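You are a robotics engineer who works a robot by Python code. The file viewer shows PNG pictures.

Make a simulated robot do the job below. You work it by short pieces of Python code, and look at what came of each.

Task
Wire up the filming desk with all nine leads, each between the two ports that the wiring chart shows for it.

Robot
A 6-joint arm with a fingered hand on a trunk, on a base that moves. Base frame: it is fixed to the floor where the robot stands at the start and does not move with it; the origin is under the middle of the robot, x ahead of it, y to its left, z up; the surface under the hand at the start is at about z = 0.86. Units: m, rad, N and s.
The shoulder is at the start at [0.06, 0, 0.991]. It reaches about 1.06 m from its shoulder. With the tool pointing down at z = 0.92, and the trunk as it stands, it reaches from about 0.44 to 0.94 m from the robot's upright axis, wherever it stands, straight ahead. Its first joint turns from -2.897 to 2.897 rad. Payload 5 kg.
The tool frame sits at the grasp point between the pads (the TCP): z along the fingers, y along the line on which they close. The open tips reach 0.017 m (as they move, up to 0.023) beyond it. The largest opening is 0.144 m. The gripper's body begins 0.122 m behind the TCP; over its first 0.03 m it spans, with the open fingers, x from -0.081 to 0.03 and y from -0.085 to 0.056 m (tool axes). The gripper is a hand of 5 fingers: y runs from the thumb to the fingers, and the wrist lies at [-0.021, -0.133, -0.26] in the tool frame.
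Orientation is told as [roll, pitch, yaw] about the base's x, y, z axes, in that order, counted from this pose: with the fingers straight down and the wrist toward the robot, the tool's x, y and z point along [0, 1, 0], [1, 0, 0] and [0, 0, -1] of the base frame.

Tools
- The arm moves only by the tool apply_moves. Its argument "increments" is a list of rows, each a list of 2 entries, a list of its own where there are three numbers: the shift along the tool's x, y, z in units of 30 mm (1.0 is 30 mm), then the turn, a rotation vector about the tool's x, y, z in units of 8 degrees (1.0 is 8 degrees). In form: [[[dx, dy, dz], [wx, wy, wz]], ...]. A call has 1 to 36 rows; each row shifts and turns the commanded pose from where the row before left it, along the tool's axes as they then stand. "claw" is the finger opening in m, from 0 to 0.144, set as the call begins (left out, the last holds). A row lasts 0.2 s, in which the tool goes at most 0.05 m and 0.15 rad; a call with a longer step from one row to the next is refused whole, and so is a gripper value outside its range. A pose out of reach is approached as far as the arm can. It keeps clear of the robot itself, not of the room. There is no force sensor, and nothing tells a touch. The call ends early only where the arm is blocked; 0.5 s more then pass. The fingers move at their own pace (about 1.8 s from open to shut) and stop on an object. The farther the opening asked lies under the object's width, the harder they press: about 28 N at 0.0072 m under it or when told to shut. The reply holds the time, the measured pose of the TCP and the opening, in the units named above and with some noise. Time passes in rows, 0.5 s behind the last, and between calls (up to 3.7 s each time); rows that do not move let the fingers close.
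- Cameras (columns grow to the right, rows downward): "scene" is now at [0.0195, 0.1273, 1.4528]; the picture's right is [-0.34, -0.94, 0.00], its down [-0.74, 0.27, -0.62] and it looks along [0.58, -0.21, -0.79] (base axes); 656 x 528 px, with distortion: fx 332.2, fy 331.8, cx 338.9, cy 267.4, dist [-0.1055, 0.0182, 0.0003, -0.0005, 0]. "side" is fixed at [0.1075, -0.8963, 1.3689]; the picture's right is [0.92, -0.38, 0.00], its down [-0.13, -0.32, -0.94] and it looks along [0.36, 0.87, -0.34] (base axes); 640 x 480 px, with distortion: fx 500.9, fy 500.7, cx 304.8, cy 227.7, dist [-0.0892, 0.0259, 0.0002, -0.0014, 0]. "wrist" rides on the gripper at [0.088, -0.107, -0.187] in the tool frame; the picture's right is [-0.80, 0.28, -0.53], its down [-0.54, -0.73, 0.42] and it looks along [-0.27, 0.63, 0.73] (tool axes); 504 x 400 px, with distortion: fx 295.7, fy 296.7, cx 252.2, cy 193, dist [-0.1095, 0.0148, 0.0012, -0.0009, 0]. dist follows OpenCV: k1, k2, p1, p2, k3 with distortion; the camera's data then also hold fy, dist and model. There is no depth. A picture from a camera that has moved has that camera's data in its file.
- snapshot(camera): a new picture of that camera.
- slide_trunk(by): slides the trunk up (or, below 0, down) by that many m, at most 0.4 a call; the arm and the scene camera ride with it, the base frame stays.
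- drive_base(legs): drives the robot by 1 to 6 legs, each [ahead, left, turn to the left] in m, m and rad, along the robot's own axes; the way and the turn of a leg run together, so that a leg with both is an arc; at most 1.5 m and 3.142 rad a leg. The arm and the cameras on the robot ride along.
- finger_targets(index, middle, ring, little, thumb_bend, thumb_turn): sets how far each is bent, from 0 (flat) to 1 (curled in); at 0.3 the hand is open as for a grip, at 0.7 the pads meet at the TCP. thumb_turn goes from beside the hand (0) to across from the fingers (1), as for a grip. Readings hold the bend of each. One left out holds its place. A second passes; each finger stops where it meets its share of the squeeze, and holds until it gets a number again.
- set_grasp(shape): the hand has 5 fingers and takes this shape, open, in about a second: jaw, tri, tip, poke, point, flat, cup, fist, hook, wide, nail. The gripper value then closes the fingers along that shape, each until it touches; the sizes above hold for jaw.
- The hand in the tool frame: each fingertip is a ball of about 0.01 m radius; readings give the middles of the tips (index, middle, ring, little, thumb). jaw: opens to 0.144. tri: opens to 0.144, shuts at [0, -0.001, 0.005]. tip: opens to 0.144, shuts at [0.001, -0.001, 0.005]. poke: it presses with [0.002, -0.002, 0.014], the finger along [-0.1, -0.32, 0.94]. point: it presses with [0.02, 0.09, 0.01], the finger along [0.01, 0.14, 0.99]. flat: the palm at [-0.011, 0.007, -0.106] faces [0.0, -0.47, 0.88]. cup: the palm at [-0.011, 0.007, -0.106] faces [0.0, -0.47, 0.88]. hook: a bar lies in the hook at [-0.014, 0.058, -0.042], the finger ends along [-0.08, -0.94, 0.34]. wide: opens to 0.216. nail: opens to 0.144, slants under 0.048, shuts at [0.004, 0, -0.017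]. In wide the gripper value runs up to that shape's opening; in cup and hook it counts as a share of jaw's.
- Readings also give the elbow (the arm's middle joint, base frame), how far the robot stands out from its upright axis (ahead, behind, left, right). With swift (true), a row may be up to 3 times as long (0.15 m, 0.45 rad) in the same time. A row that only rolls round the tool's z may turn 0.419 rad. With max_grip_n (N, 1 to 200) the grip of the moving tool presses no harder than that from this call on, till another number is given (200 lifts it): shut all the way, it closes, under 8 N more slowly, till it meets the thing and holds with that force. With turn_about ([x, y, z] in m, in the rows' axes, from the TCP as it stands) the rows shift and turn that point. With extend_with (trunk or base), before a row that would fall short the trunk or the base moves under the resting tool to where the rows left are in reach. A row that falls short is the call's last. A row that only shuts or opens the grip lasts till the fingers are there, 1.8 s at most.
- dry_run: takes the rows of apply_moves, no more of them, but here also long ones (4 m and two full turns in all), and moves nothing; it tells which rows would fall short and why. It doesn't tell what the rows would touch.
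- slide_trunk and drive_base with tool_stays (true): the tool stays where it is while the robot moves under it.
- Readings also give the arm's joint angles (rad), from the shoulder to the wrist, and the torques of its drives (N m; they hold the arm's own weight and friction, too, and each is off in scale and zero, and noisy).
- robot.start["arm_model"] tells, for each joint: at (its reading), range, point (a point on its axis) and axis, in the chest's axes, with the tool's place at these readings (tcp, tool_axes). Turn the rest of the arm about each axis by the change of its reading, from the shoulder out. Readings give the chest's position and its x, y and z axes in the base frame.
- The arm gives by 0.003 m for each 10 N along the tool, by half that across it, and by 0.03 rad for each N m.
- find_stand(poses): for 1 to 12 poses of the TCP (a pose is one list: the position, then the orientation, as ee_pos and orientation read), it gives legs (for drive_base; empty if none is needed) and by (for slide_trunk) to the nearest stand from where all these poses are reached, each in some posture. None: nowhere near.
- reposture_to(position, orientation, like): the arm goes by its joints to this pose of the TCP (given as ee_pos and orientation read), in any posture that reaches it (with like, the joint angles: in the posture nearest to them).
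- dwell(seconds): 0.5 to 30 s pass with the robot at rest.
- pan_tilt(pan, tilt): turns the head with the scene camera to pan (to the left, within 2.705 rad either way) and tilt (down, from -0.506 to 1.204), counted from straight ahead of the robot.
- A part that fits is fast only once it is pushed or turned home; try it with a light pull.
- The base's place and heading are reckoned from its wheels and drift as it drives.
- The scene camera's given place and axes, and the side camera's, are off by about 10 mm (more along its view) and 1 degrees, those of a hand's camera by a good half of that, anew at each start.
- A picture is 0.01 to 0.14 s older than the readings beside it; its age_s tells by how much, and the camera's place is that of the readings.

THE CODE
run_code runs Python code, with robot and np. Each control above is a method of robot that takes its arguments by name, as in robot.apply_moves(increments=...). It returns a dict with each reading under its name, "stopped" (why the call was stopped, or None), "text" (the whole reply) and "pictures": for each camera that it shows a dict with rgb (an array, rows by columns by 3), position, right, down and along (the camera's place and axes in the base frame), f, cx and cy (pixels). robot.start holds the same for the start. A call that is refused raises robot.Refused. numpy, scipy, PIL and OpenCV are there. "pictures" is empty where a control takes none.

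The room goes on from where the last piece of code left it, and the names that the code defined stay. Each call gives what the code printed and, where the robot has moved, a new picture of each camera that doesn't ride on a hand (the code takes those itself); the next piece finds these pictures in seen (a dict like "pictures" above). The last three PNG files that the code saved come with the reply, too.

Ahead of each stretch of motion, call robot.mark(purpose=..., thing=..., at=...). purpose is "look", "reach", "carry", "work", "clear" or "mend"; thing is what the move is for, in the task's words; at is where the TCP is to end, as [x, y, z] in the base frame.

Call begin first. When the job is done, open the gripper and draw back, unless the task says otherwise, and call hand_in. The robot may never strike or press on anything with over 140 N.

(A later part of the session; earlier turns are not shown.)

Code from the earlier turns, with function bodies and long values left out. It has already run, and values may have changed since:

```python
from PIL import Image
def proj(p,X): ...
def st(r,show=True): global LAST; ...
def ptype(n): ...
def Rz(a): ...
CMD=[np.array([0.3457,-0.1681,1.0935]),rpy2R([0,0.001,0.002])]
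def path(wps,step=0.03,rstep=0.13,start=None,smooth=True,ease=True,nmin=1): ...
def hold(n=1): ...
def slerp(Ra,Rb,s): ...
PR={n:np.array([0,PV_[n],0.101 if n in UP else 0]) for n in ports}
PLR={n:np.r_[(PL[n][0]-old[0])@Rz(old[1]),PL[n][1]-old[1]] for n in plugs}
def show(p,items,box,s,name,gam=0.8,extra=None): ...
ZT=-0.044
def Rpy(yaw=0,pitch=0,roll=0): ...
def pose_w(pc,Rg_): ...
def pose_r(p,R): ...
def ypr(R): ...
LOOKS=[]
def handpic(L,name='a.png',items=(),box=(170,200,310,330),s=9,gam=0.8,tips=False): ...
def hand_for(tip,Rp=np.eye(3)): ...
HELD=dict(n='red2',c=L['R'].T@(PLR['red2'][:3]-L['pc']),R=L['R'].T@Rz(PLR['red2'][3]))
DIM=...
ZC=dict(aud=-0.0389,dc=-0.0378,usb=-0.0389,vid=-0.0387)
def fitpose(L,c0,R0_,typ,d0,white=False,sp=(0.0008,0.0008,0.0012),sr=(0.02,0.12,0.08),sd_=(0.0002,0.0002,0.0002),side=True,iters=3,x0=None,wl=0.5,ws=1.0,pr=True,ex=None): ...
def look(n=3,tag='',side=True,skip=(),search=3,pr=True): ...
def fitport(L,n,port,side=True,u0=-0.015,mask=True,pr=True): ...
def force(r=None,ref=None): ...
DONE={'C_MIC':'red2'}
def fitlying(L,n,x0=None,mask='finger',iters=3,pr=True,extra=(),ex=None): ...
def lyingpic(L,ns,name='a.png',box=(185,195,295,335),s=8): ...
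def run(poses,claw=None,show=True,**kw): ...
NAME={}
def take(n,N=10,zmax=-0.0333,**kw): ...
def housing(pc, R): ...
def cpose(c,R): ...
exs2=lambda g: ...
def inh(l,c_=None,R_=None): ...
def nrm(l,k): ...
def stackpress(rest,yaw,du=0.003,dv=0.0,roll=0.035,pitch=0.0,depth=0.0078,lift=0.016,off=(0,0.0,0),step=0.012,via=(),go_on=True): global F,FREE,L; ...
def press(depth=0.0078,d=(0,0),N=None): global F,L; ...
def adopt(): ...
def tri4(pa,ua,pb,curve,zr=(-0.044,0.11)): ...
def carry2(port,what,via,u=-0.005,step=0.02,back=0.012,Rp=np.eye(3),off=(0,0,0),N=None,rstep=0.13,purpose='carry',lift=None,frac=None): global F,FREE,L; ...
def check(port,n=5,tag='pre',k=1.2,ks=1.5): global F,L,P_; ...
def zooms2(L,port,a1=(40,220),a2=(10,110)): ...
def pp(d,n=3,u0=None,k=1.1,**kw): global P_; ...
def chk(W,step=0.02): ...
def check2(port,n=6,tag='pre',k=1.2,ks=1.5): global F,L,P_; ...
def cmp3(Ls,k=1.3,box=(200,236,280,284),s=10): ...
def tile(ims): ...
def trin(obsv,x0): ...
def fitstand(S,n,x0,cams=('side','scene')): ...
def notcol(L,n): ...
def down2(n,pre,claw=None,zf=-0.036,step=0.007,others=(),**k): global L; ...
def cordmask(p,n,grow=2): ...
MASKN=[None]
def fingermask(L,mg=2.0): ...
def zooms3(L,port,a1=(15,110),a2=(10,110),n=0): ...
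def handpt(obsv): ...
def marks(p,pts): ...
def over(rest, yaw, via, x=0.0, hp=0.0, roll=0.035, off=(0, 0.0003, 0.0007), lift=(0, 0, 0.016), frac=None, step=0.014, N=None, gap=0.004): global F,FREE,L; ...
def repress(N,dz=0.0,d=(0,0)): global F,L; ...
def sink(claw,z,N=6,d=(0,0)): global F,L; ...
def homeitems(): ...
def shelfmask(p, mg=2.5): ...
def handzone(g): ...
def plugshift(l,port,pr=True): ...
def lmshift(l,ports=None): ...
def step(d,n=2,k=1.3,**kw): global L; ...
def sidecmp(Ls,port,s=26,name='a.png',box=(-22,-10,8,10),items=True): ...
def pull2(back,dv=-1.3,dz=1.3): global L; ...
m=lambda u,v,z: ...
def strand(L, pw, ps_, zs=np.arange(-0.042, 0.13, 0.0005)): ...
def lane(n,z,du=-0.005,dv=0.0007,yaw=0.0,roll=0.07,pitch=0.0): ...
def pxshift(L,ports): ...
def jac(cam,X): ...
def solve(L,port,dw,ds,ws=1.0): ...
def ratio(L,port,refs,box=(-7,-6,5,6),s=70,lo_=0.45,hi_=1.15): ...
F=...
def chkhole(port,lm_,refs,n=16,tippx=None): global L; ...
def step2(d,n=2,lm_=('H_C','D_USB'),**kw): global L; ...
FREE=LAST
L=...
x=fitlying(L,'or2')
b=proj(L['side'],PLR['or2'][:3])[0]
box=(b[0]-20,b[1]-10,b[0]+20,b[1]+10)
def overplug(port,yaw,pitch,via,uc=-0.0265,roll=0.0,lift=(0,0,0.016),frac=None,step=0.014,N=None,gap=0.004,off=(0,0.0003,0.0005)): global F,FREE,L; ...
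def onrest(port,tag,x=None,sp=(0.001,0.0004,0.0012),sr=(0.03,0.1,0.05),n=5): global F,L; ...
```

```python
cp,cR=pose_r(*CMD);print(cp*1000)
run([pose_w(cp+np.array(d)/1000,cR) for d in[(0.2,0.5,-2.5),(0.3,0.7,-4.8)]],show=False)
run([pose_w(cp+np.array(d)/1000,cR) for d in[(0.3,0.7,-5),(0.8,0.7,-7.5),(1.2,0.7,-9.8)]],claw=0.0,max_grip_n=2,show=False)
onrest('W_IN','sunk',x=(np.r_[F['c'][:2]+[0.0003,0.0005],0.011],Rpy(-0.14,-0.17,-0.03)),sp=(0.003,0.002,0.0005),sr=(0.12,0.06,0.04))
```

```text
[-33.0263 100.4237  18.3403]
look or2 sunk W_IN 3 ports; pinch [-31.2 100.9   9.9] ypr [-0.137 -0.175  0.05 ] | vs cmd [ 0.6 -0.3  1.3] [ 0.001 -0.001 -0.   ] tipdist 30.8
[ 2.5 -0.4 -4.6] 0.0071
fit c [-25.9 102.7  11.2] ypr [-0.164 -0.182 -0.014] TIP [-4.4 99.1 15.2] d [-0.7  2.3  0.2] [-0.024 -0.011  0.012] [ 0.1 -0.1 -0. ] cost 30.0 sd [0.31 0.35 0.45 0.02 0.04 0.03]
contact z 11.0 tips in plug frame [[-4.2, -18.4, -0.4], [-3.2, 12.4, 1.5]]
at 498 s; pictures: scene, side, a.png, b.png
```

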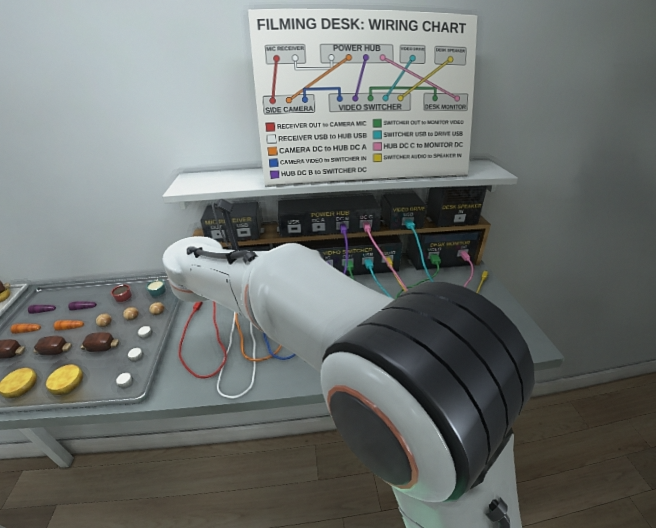

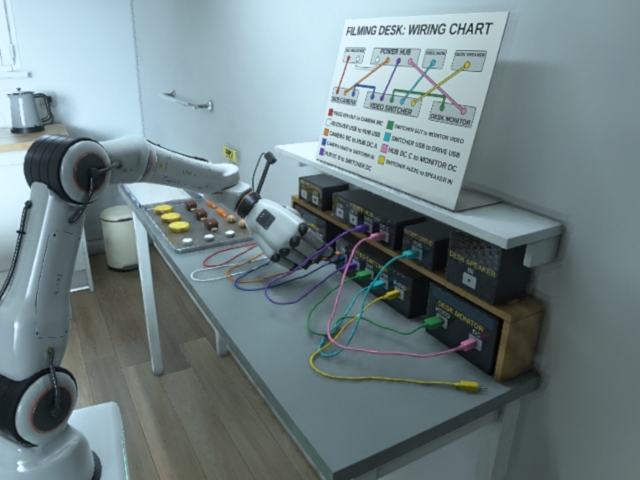

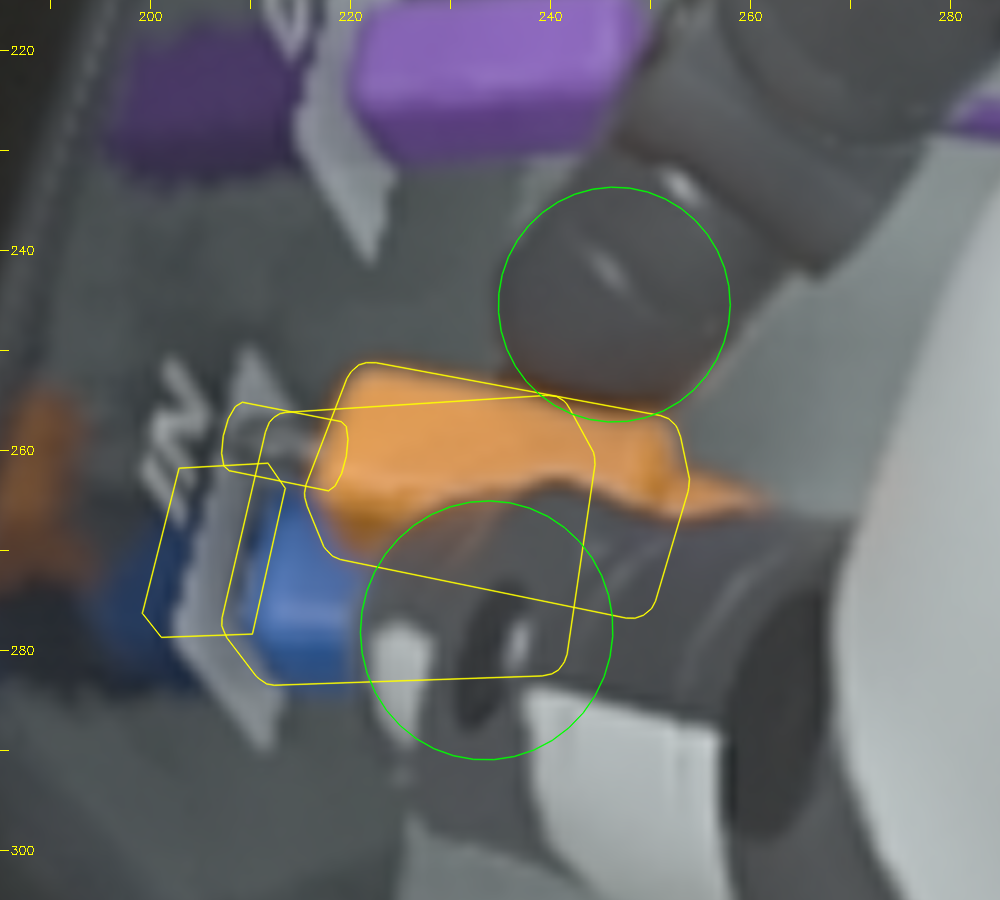

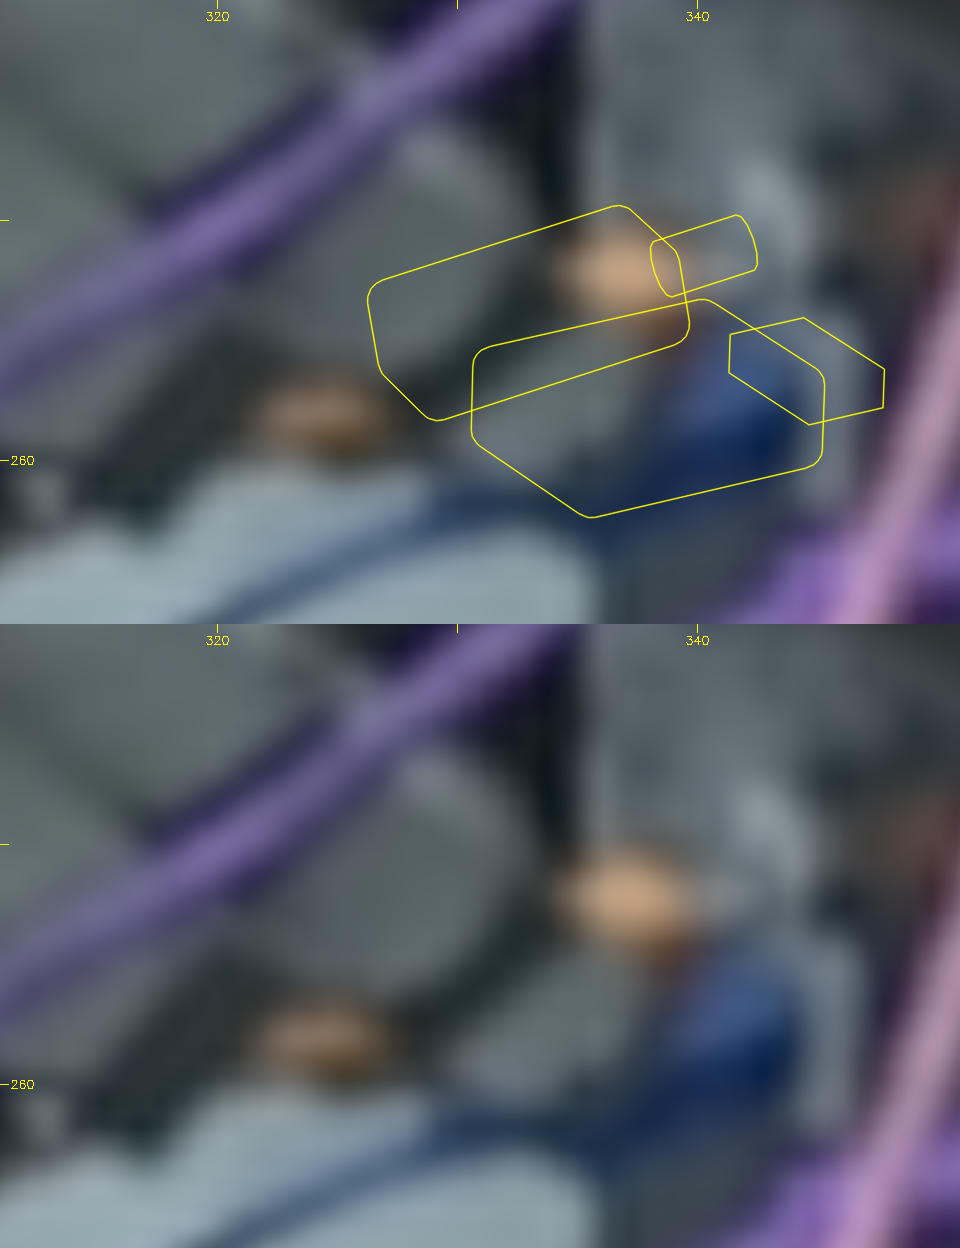

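```python
Lb=L
run(hold(2),claw=0.0,max_grip_n=1,show=False);print(LAST['fingertips'][0],LAST['fingertips'][4],LAST['bend'])
onrest('W_IN','sunk',x=(np.r_[F['c'][:2]-[0,0.002],0.008],Rpy(-0.14,-0.19,-0.03)),sp=(0.003,0.0006,0.003),sr=(0.12,0.06,0.04))
```

```text
[0.0019, 0.0143, 0.0059] [0.001, -0.0176, 0.0051] [0.66, 0.95, 0.97, 0.98, 0.68, 1.0]
look or2 sunk W_IN 3 ports; pinch [-31.  100.9   9.4] ypr [-0.138 -0.174  0.05 ] | vs cmd [ 0.8 -0.3  0.8] [ 0.001  0.    -0.   ] tipdist 31.9
[ 2.   0.3 -3.5] 0.0071
fit c [-25.  101.6   9.6] ypr [-0.148 -0.171 -0.025] TIP [-3.4 98.4 13.3] d [0.9 0.9 1.6] [-0.007  0.019  0.003] [ 0.1 -0.1 -0. ] cost 60.2 sd [0.34 0.45 0.69 0.02 0.03 0.03]
contact z 11.0 tips in plug frame [[-4.4, -17.0, 1.1], [-4.3, 14.9, 1.7]]
at 499 s; pictures: scene, side, a.png, b.png
```

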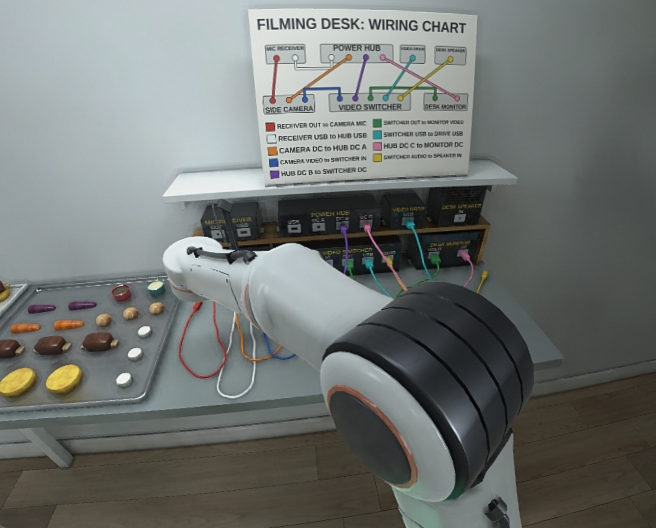

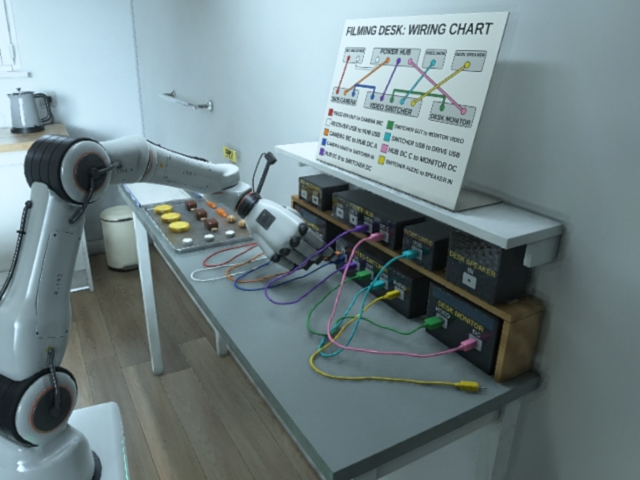

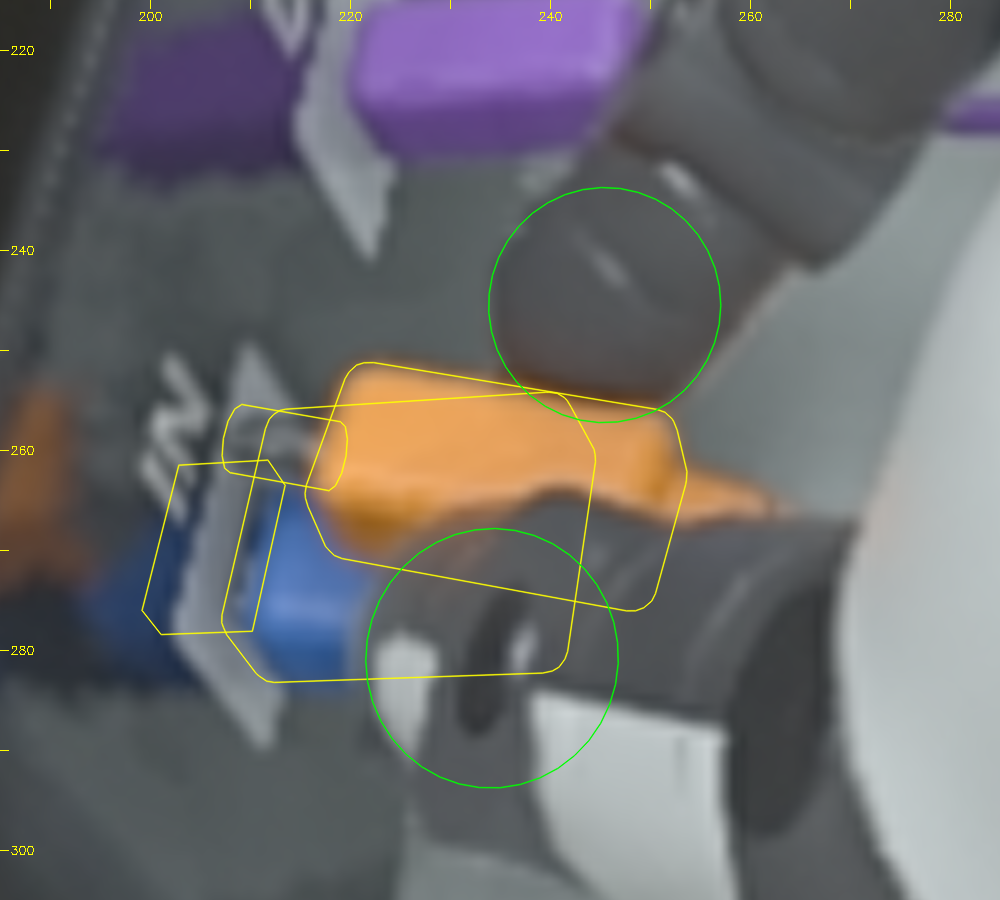

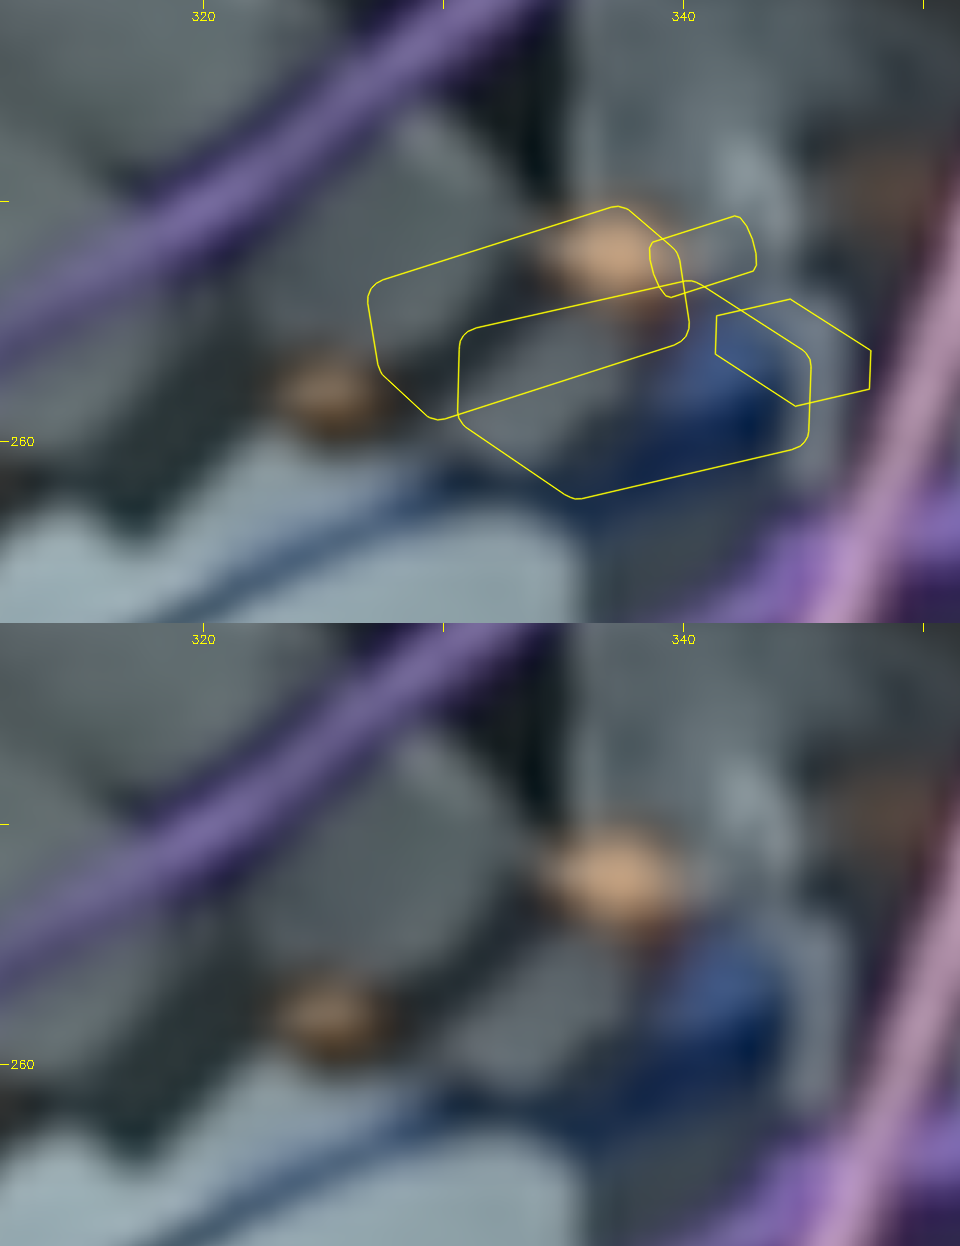

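```python
cp,cR=pose_r(*CMD);R1=Rpy(-0.09,-0.24,0.05)
run([pose_w(cp+np.array([-0.0028,0.0002,-0.0012])*f,slerp(cR,R1,f)) for f in(0.33,0.66,1,1)],show=False);print(LAST['fingertips'][0],LAST['fingertips'][4],LAST['bend'])
onrest('W_IN','sunk',x=(np.r_[F['c'][:2]-[0.002,0.0005],0.009],Rpy(-0.1,-0.24,-0.02)),sp=(0.003,0.0005,0.003),sr=(0.12,0.06,0.04))
```

```text
[0.0019, 0.0143, 0.0059] [0.0005, -0.0181, 0.0048] [0.67, 0.94, 0.96, 0.97, 0.68, 1.0]
look or2 sunk W_IN 3 ports; pinch [-35.  101.8   7.7] ypr [-0.091 -0.242  0.054] | vs cmd [-0.4  0.5  0.3] [ 0.    -0.002  0.004] tipdist 32.4
[ 1.3 -1.2 -2.3] 0.0073
fit c [-27.7 101.7   7.9] ypr [-0.152 -0.255 -0.018] TIP [-6.4 98.5 13.5] d [-0.7  0.8 -1.1] [-0.05  -0.015 -0.011] [ 0.3 -0.1 -0. ] cost 78.9 sd [0.39 0.4  0.62 0.02 0.04 0.03]
contact z 11.0 tips in plug frame [[-4.9, -16.4, 1.7], [-6.9, 16.0, 2.6]]
at 500 s; pictures: scene, side, a.png, b.png
```

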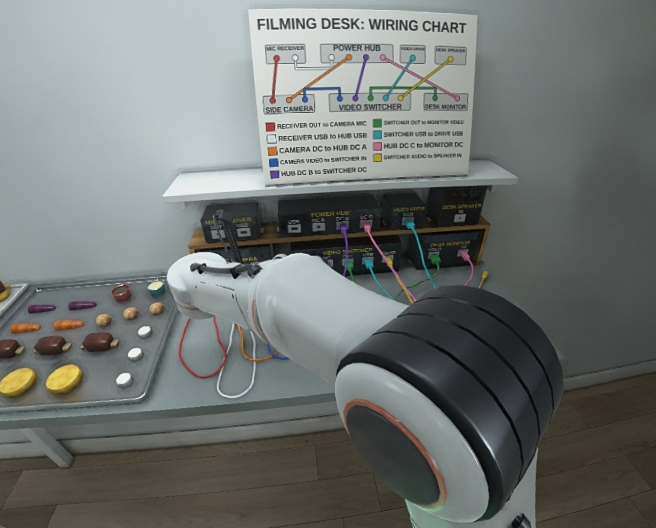

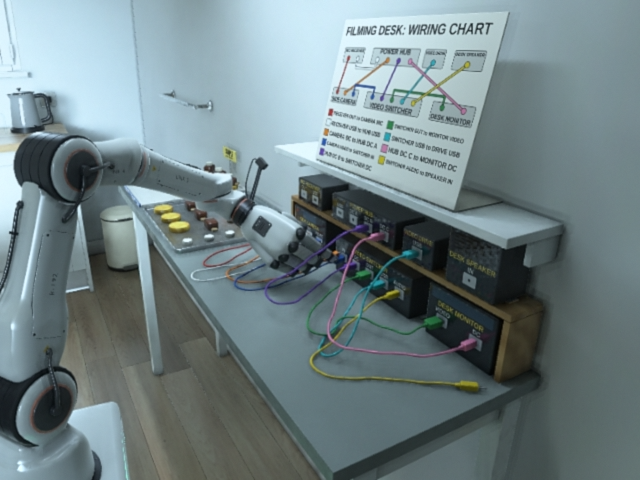

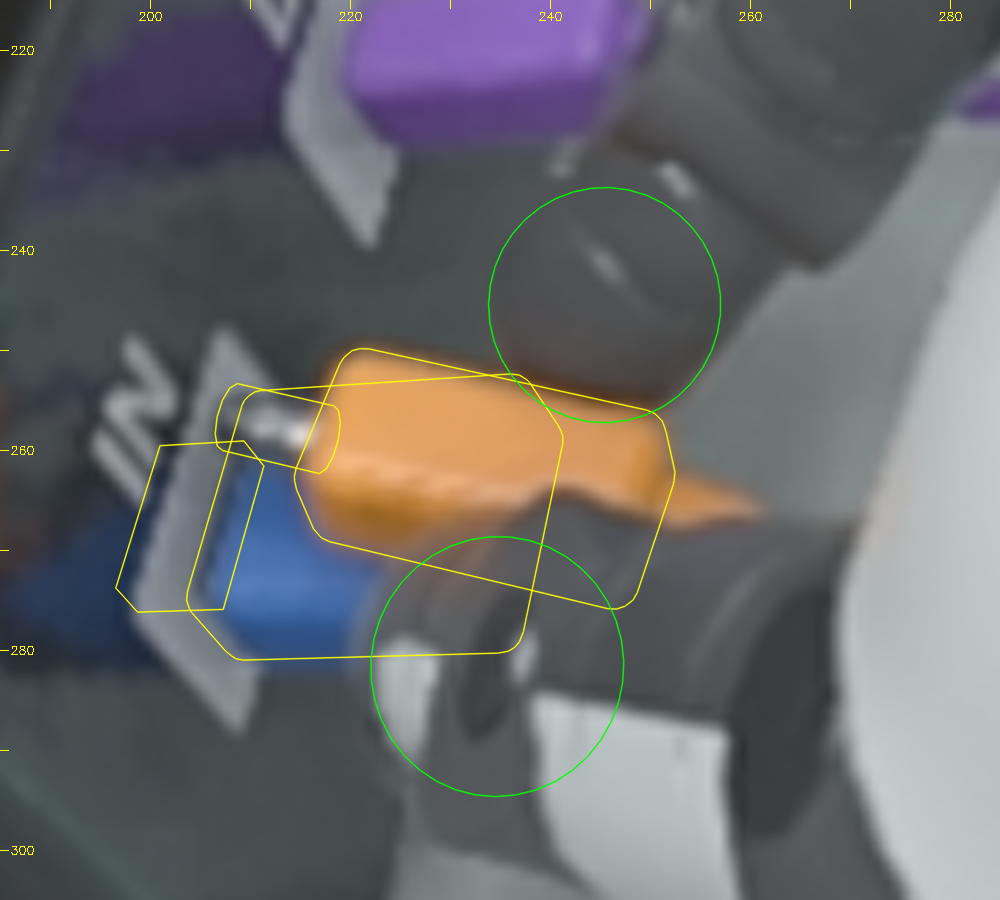

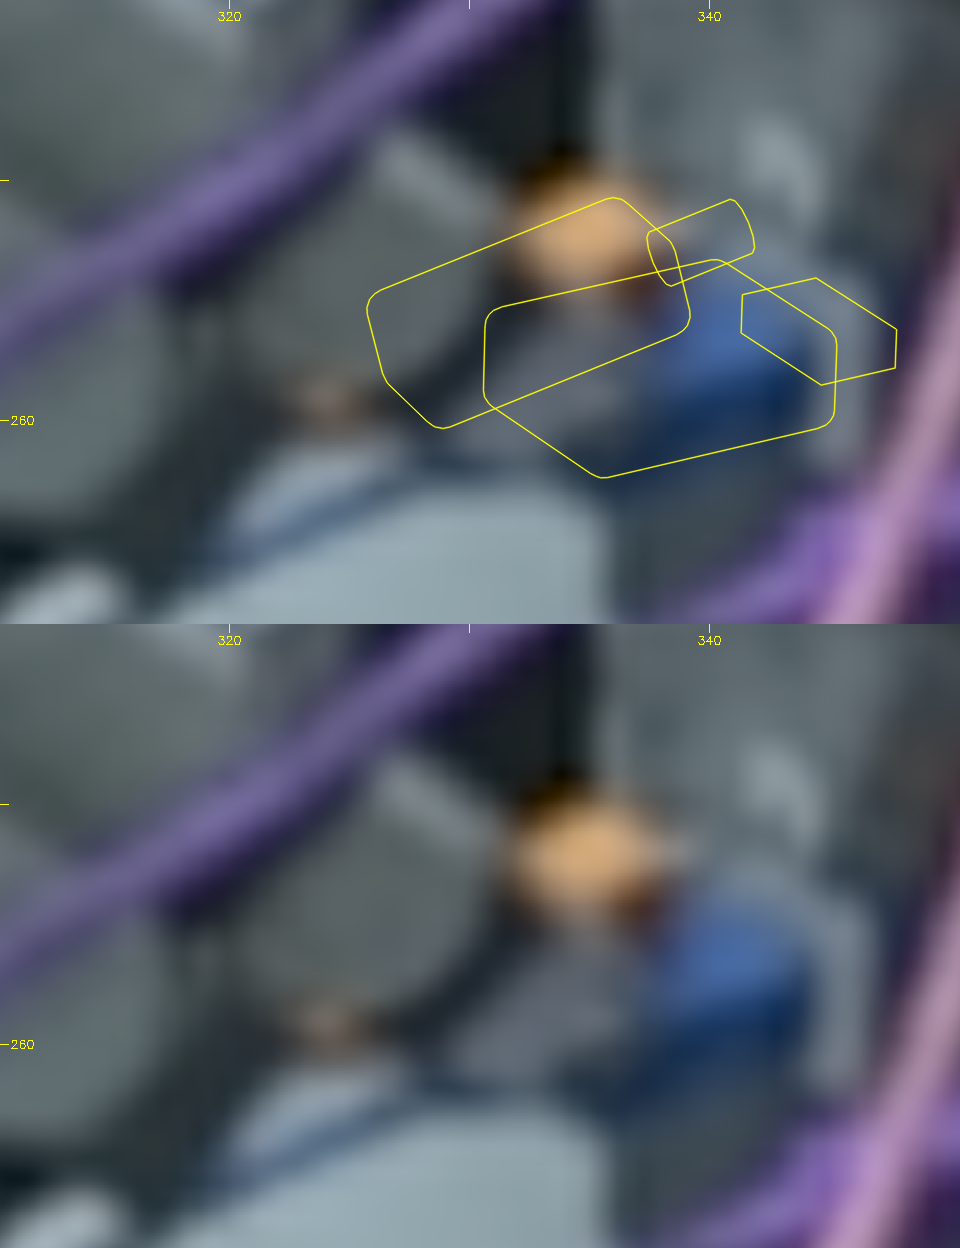

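```python
L=look(tag='or2 on blue',n=12,skip=tuple(DONE))
for p0 in(-0.25,-0.4):
    F2=fitpose(L,F['c'],Rpy(-0.12,p0,0),'dc',HELD['d'],sp=(0.003,0.0006,0.003),sr=(0.12,0.15,0.05),sd_=(0.0002,0.0002,0.0002),side=True,iters=6)
    print('tips in plug frame',(((L['tips']-F2['c'])@F2['R'])*1000).round(1).tolist(),ypr(L['R'].T@F2['R']).round(3))
it=[(F2['c'],F2['R'],'dc')]
b=proj(L['side'],F['c'])[0];box=(b[0]-16,b[1]-11,b[0]+14,b[1]+11)
Image.fromarray(np.vstack([show(L['side'],y,box,30,None,0.7) for y in(it,[])])).save('b.png')
Image.fromarray(np.vstack([show(L['cam'],y,(195,240,275,282),14,None,0.8) for y in(it,[])])).save('a.png')
```

```text
look or2 on blue 3 ports; pinch [-35.  101.8   7.7] ypr [-0.091 -0.242  0.054] | vs cmd [-0.4  0.5  0.3] [ 0.    -0.002  0.004] tipdist 32.4
fit c [-28.1 102.2   8.5] ypr [-0.138 -0.281 -0.021] TIP [-7.  99.3 14.6] d [-0.4  0.6  0.5] [-0.017 -0.031 -0.025] [ 0.1 -0.  -0. ] cost 95.0 sd [0.18 0.24 0.35 0.02 0.03 0.03]
tips in plug frame [[-4.8, -16.7, 1.2], [-6.4, 15.7, 2.0]] [-0.043 -0.042 -0.086]
fit c [-28.  102.1   8.3] ypr [-0.123 -0.311 -0.025] TIP [-7.  99.5 15.1] d [0.  0.4 0.7] [-0.003  0.089 -0.027] [ 0.1 -0.1 -0. ] cost 95.0 sd [0.17 0.23 0.33 0.02 0.03 0.03]
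tips in plug frame [[-5.1, -16.5, 1.5], [-6.2, 15.9, 2.4]] [-0.027 -0.071 -0.087]
at 500 s; pictures: b.png, a.png
```

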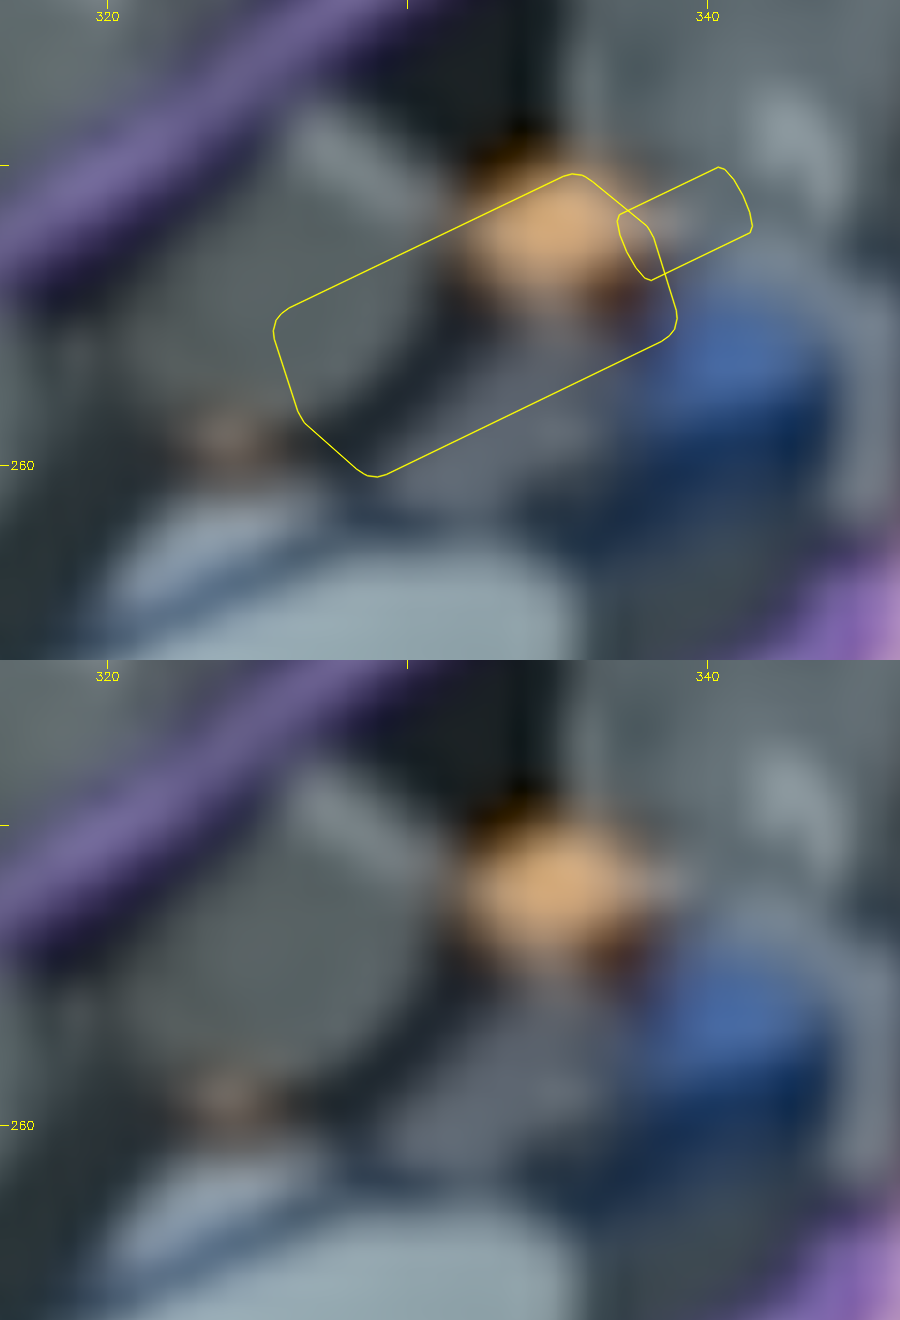

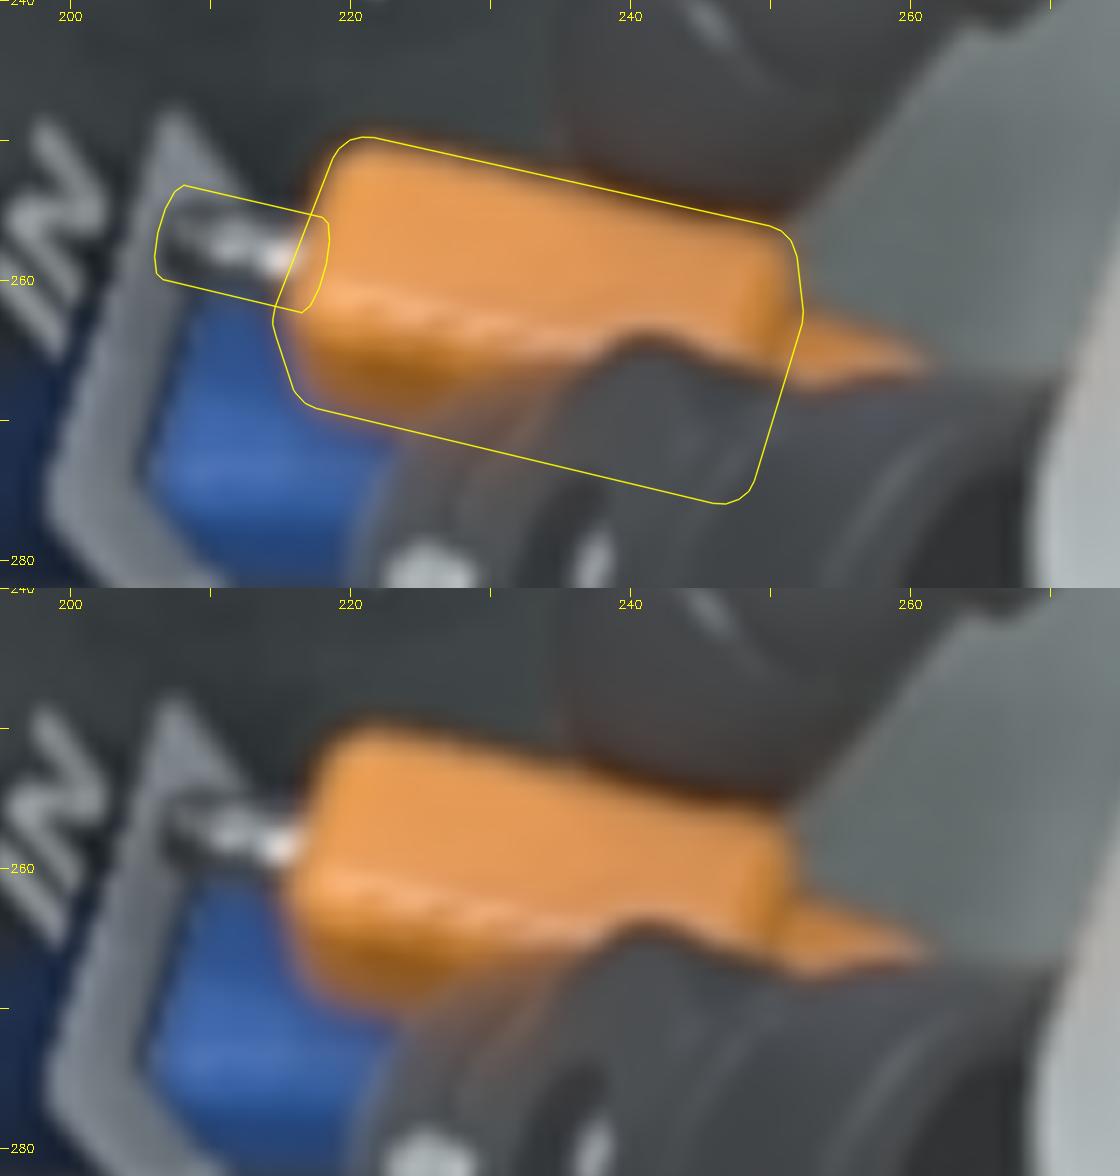

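```python
F=dict(c=(F2['c']+[0,0,0.0001]),R=Rpy(-0.13,-0.295,-0.023),d=F2['d']);adopt()
cp,cR=pose_r(*CMD)
run([pose_w(cp+[0,0,0.0005],cR)],claw=0.0,max_grip_n=17,show=False)
Rp=Rpy(0.03,-0.04,-0.05)
pc,Rh=hand_for(PR['H_A']+[-0.005,0,0],Rp);print(pc*1000,ypr(Rh))
carry2('H_A','orange plug to hub DC A',[m(-54,100,62),m(-56,88,94)],Rp=Rp,N=17,lift=np.array([-0.005,0,0.016]),off=(0,0.0005,0),frac=[0.5,0.9])
MASKN[0]='bl2';fitport(L,'bl2','W_IN',u0=-0.014,side=False,mask=False);MASKN[0]=None
zooms3(L,'H_A',n=10)
```

```text
in hand [ 7.   0.9 -1. ] [-0.035 -0.055 -0.086]
[-34.0198  64.9668 101.2074] [0.0669 0.0137 0.0369]
rows 12 camera gap 82.3
look or2 pre 2 ports; pinch [-34.   64.5 101.3] ypr [0.066 0.01  0.039] | vs cmd [ 0.1 -1.   0.1] [-0.001 -0.004  0.002] tipdist 28.3
['H_USB', 'S_IN'] 0.0047 [0.0008, 0.0122, 0.0059] [-0.0001, -0.016, 0.0038] [0. 0. 0.]
fit c [-27.8  66.1  99.8] ypr [ 0.049 -0.001 -0.028] TIP [-5.7 67.2 99.8] d [-0.6  0.2 -0.3] [0.022 0.041 0.021] [-0.  0.  0.] cost 36.7 sd [0.32 0.31 0.62 0.02 0.04 0.04]
tip by calibration [-4.9 -0.5  0.2] by picture [-5.7  0.2 -1.2]
in port W_IN gap mm 1.39 ypr [ 0.006 -0.051 -0.06 ] off [ 0.5 -0.2] cost 64.4
port at [202.09 256.  ] [352.83 219.17]
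at 504 s; pictures: scene, side, a.png, b.png
```

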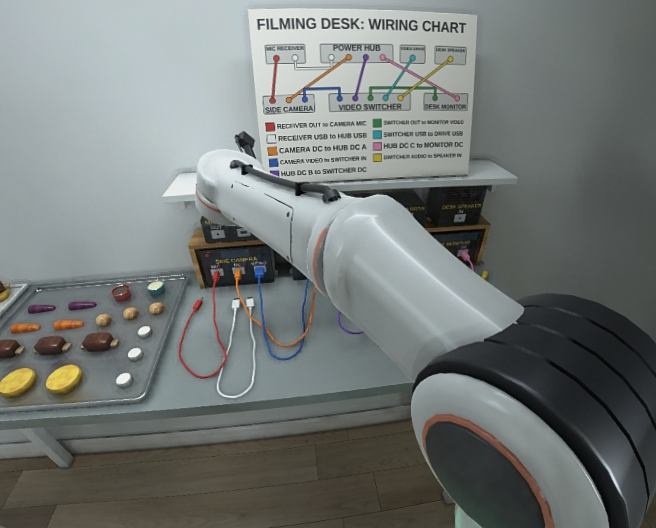

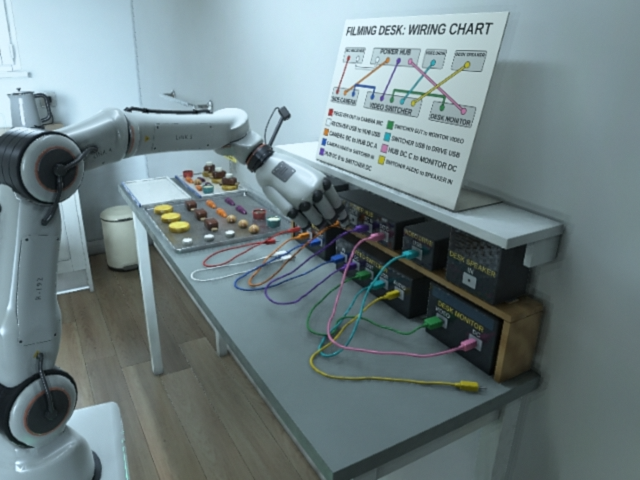

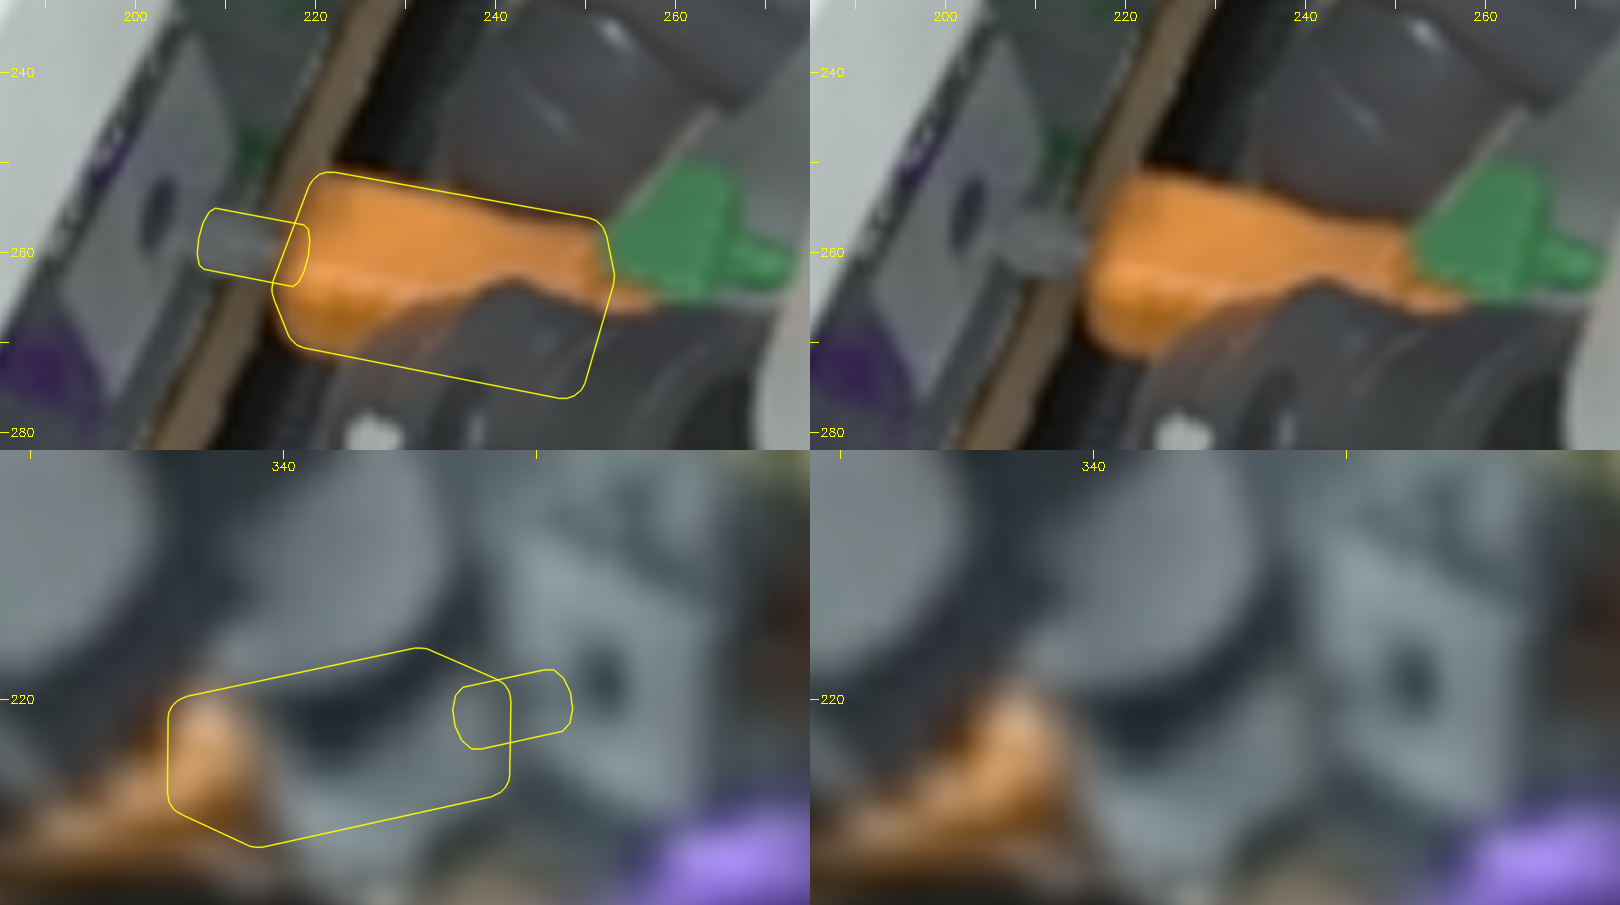

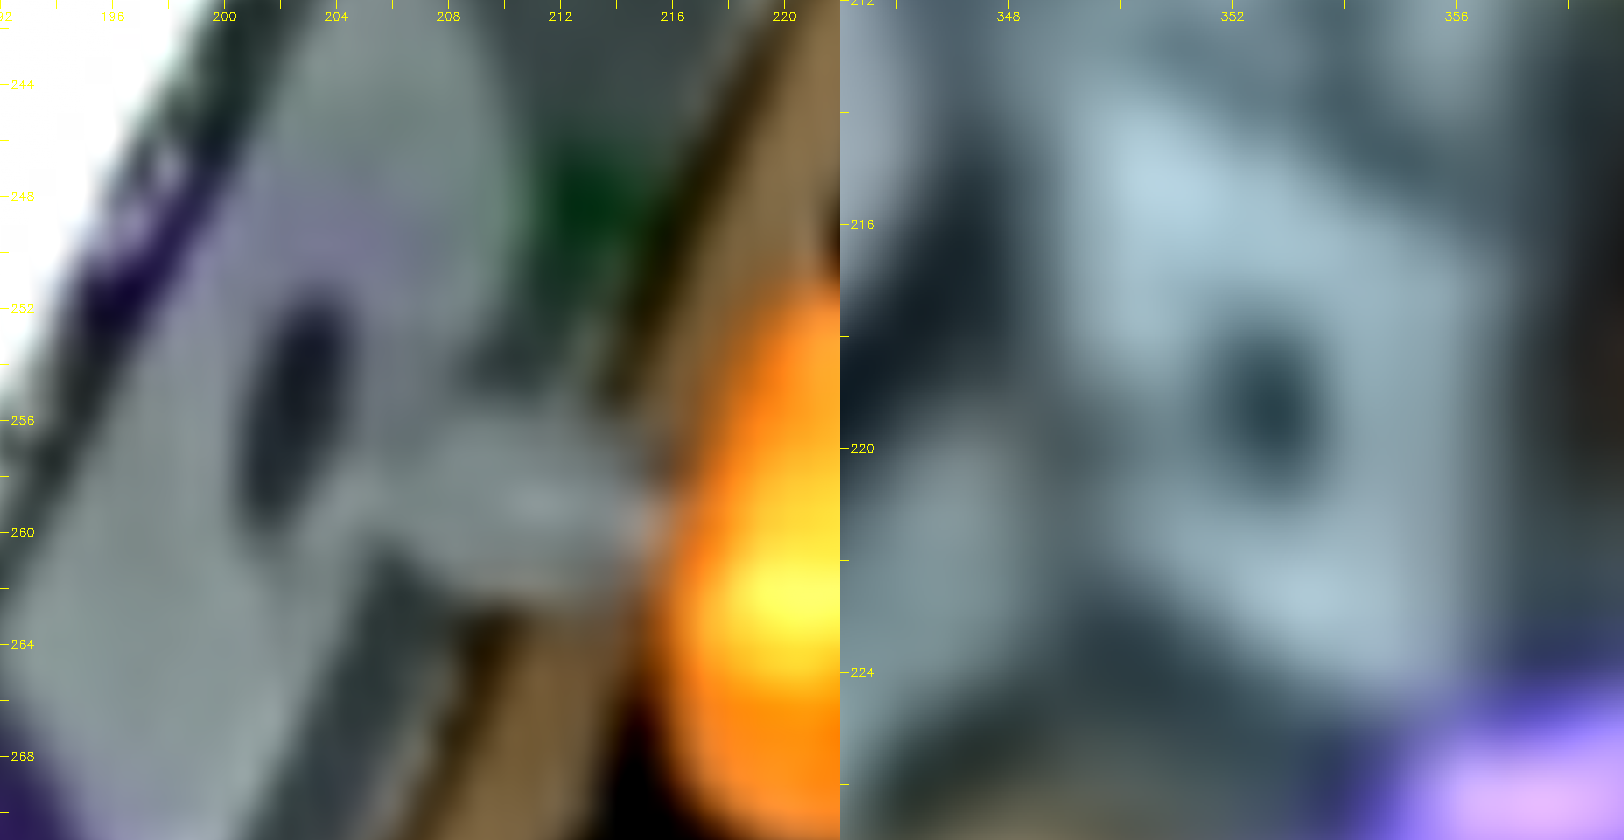

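```python
refsA=[l for l in LOOKS if l['tag'] in('or2 hover','or2 open','or2 shut','pu1 sunk','pu1 turned','pu1 on or2') and 'side' in l][-7:]
L=look(tag='or2 zoom',n=20,skip=tuple(DONE)+('H_A',))
a,b_,q,rf,o0=ratio(L,'H_A',refsA,lo_=0.55,hi_=1.2);print(o0);print(q);print(rf)
Image.fromarray(np.hstack([a,b_])).save('b.png')
print(jac(L['cam'],PR['H_A']).round(2),jac(L['side'],PR['H_A']).round(2))
x=(PR['W_IN']-[DIM['vid'][0]/2+0.0002,0,0],np.eye(3),'vid');b=proj(L['cam'],x[0])[0].round()
Image.fromarray(np.vstack([show(nrm(L,1.3),y,(b[0]-35,b[1]-20,b[0]+35,b[1]+20),12,None,0.8) for y in([x],[])])).save('a.png')
```

```text
look or2 zoom 2 ports; pinch [-34.   64.5 101.3] ypr [0.066 0.01  0.039] | vs cmd [ 0.1 -1.   0.1] [-0.001 -0.004  0.002] tipdist 28.3
(353, 219)
[[1.24 1.26 1.19 1.16 1.14 1.15 1.18 1.21]
 [1.11 1.24 1.14 1.12 1.11 1.1  1.08 1.07]
 [1.05 1.2  1.12 1.03 1.03 1.08 1.05 1.02]
 [1.11 1.17 1.09 1.02 1.02 1.06 1.04 1.01]
 [1.4  1.03 0.87 0.87 0.94 1.04 1.01 1.  ]
 [1.76 0.92 0.76 0.8  0.88 0.99 0.98 0.98]
 [1.99 1.06 0.88 0.91 0.93 1.02 1.02 1.  ]
 [2.16 1.37 1.05 1.01 1.06 1.1  1.08 1.04]
 [2.1  1.6  1.2  1.15 1.19 1.17 1.11 1.05]]
[[115. 124. 121. 119. 111.  96.  71.]
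 [113. 123. 116. 115. 119. 118. 105.]
 [110. 117.  89.  84. 113. 117. 104.]
 [109. 115.  74.  57. 106. 115. 100.]
 [108. 118.  88.  67. 106. 115.  99.]
 [105. 119. 110.  97. 114. 116.  99.]
 [ 82. 107. 115. 116. 119. 117.  98.]]
[[-1.1  -0.5  -0.27]
 [-0.27  1.02 -0.67]] [[ 0.38 -0.26  0.02]
 [-0.07 -0.14 -0.44]]
at 504 s; pictures: b.png, a.png
```

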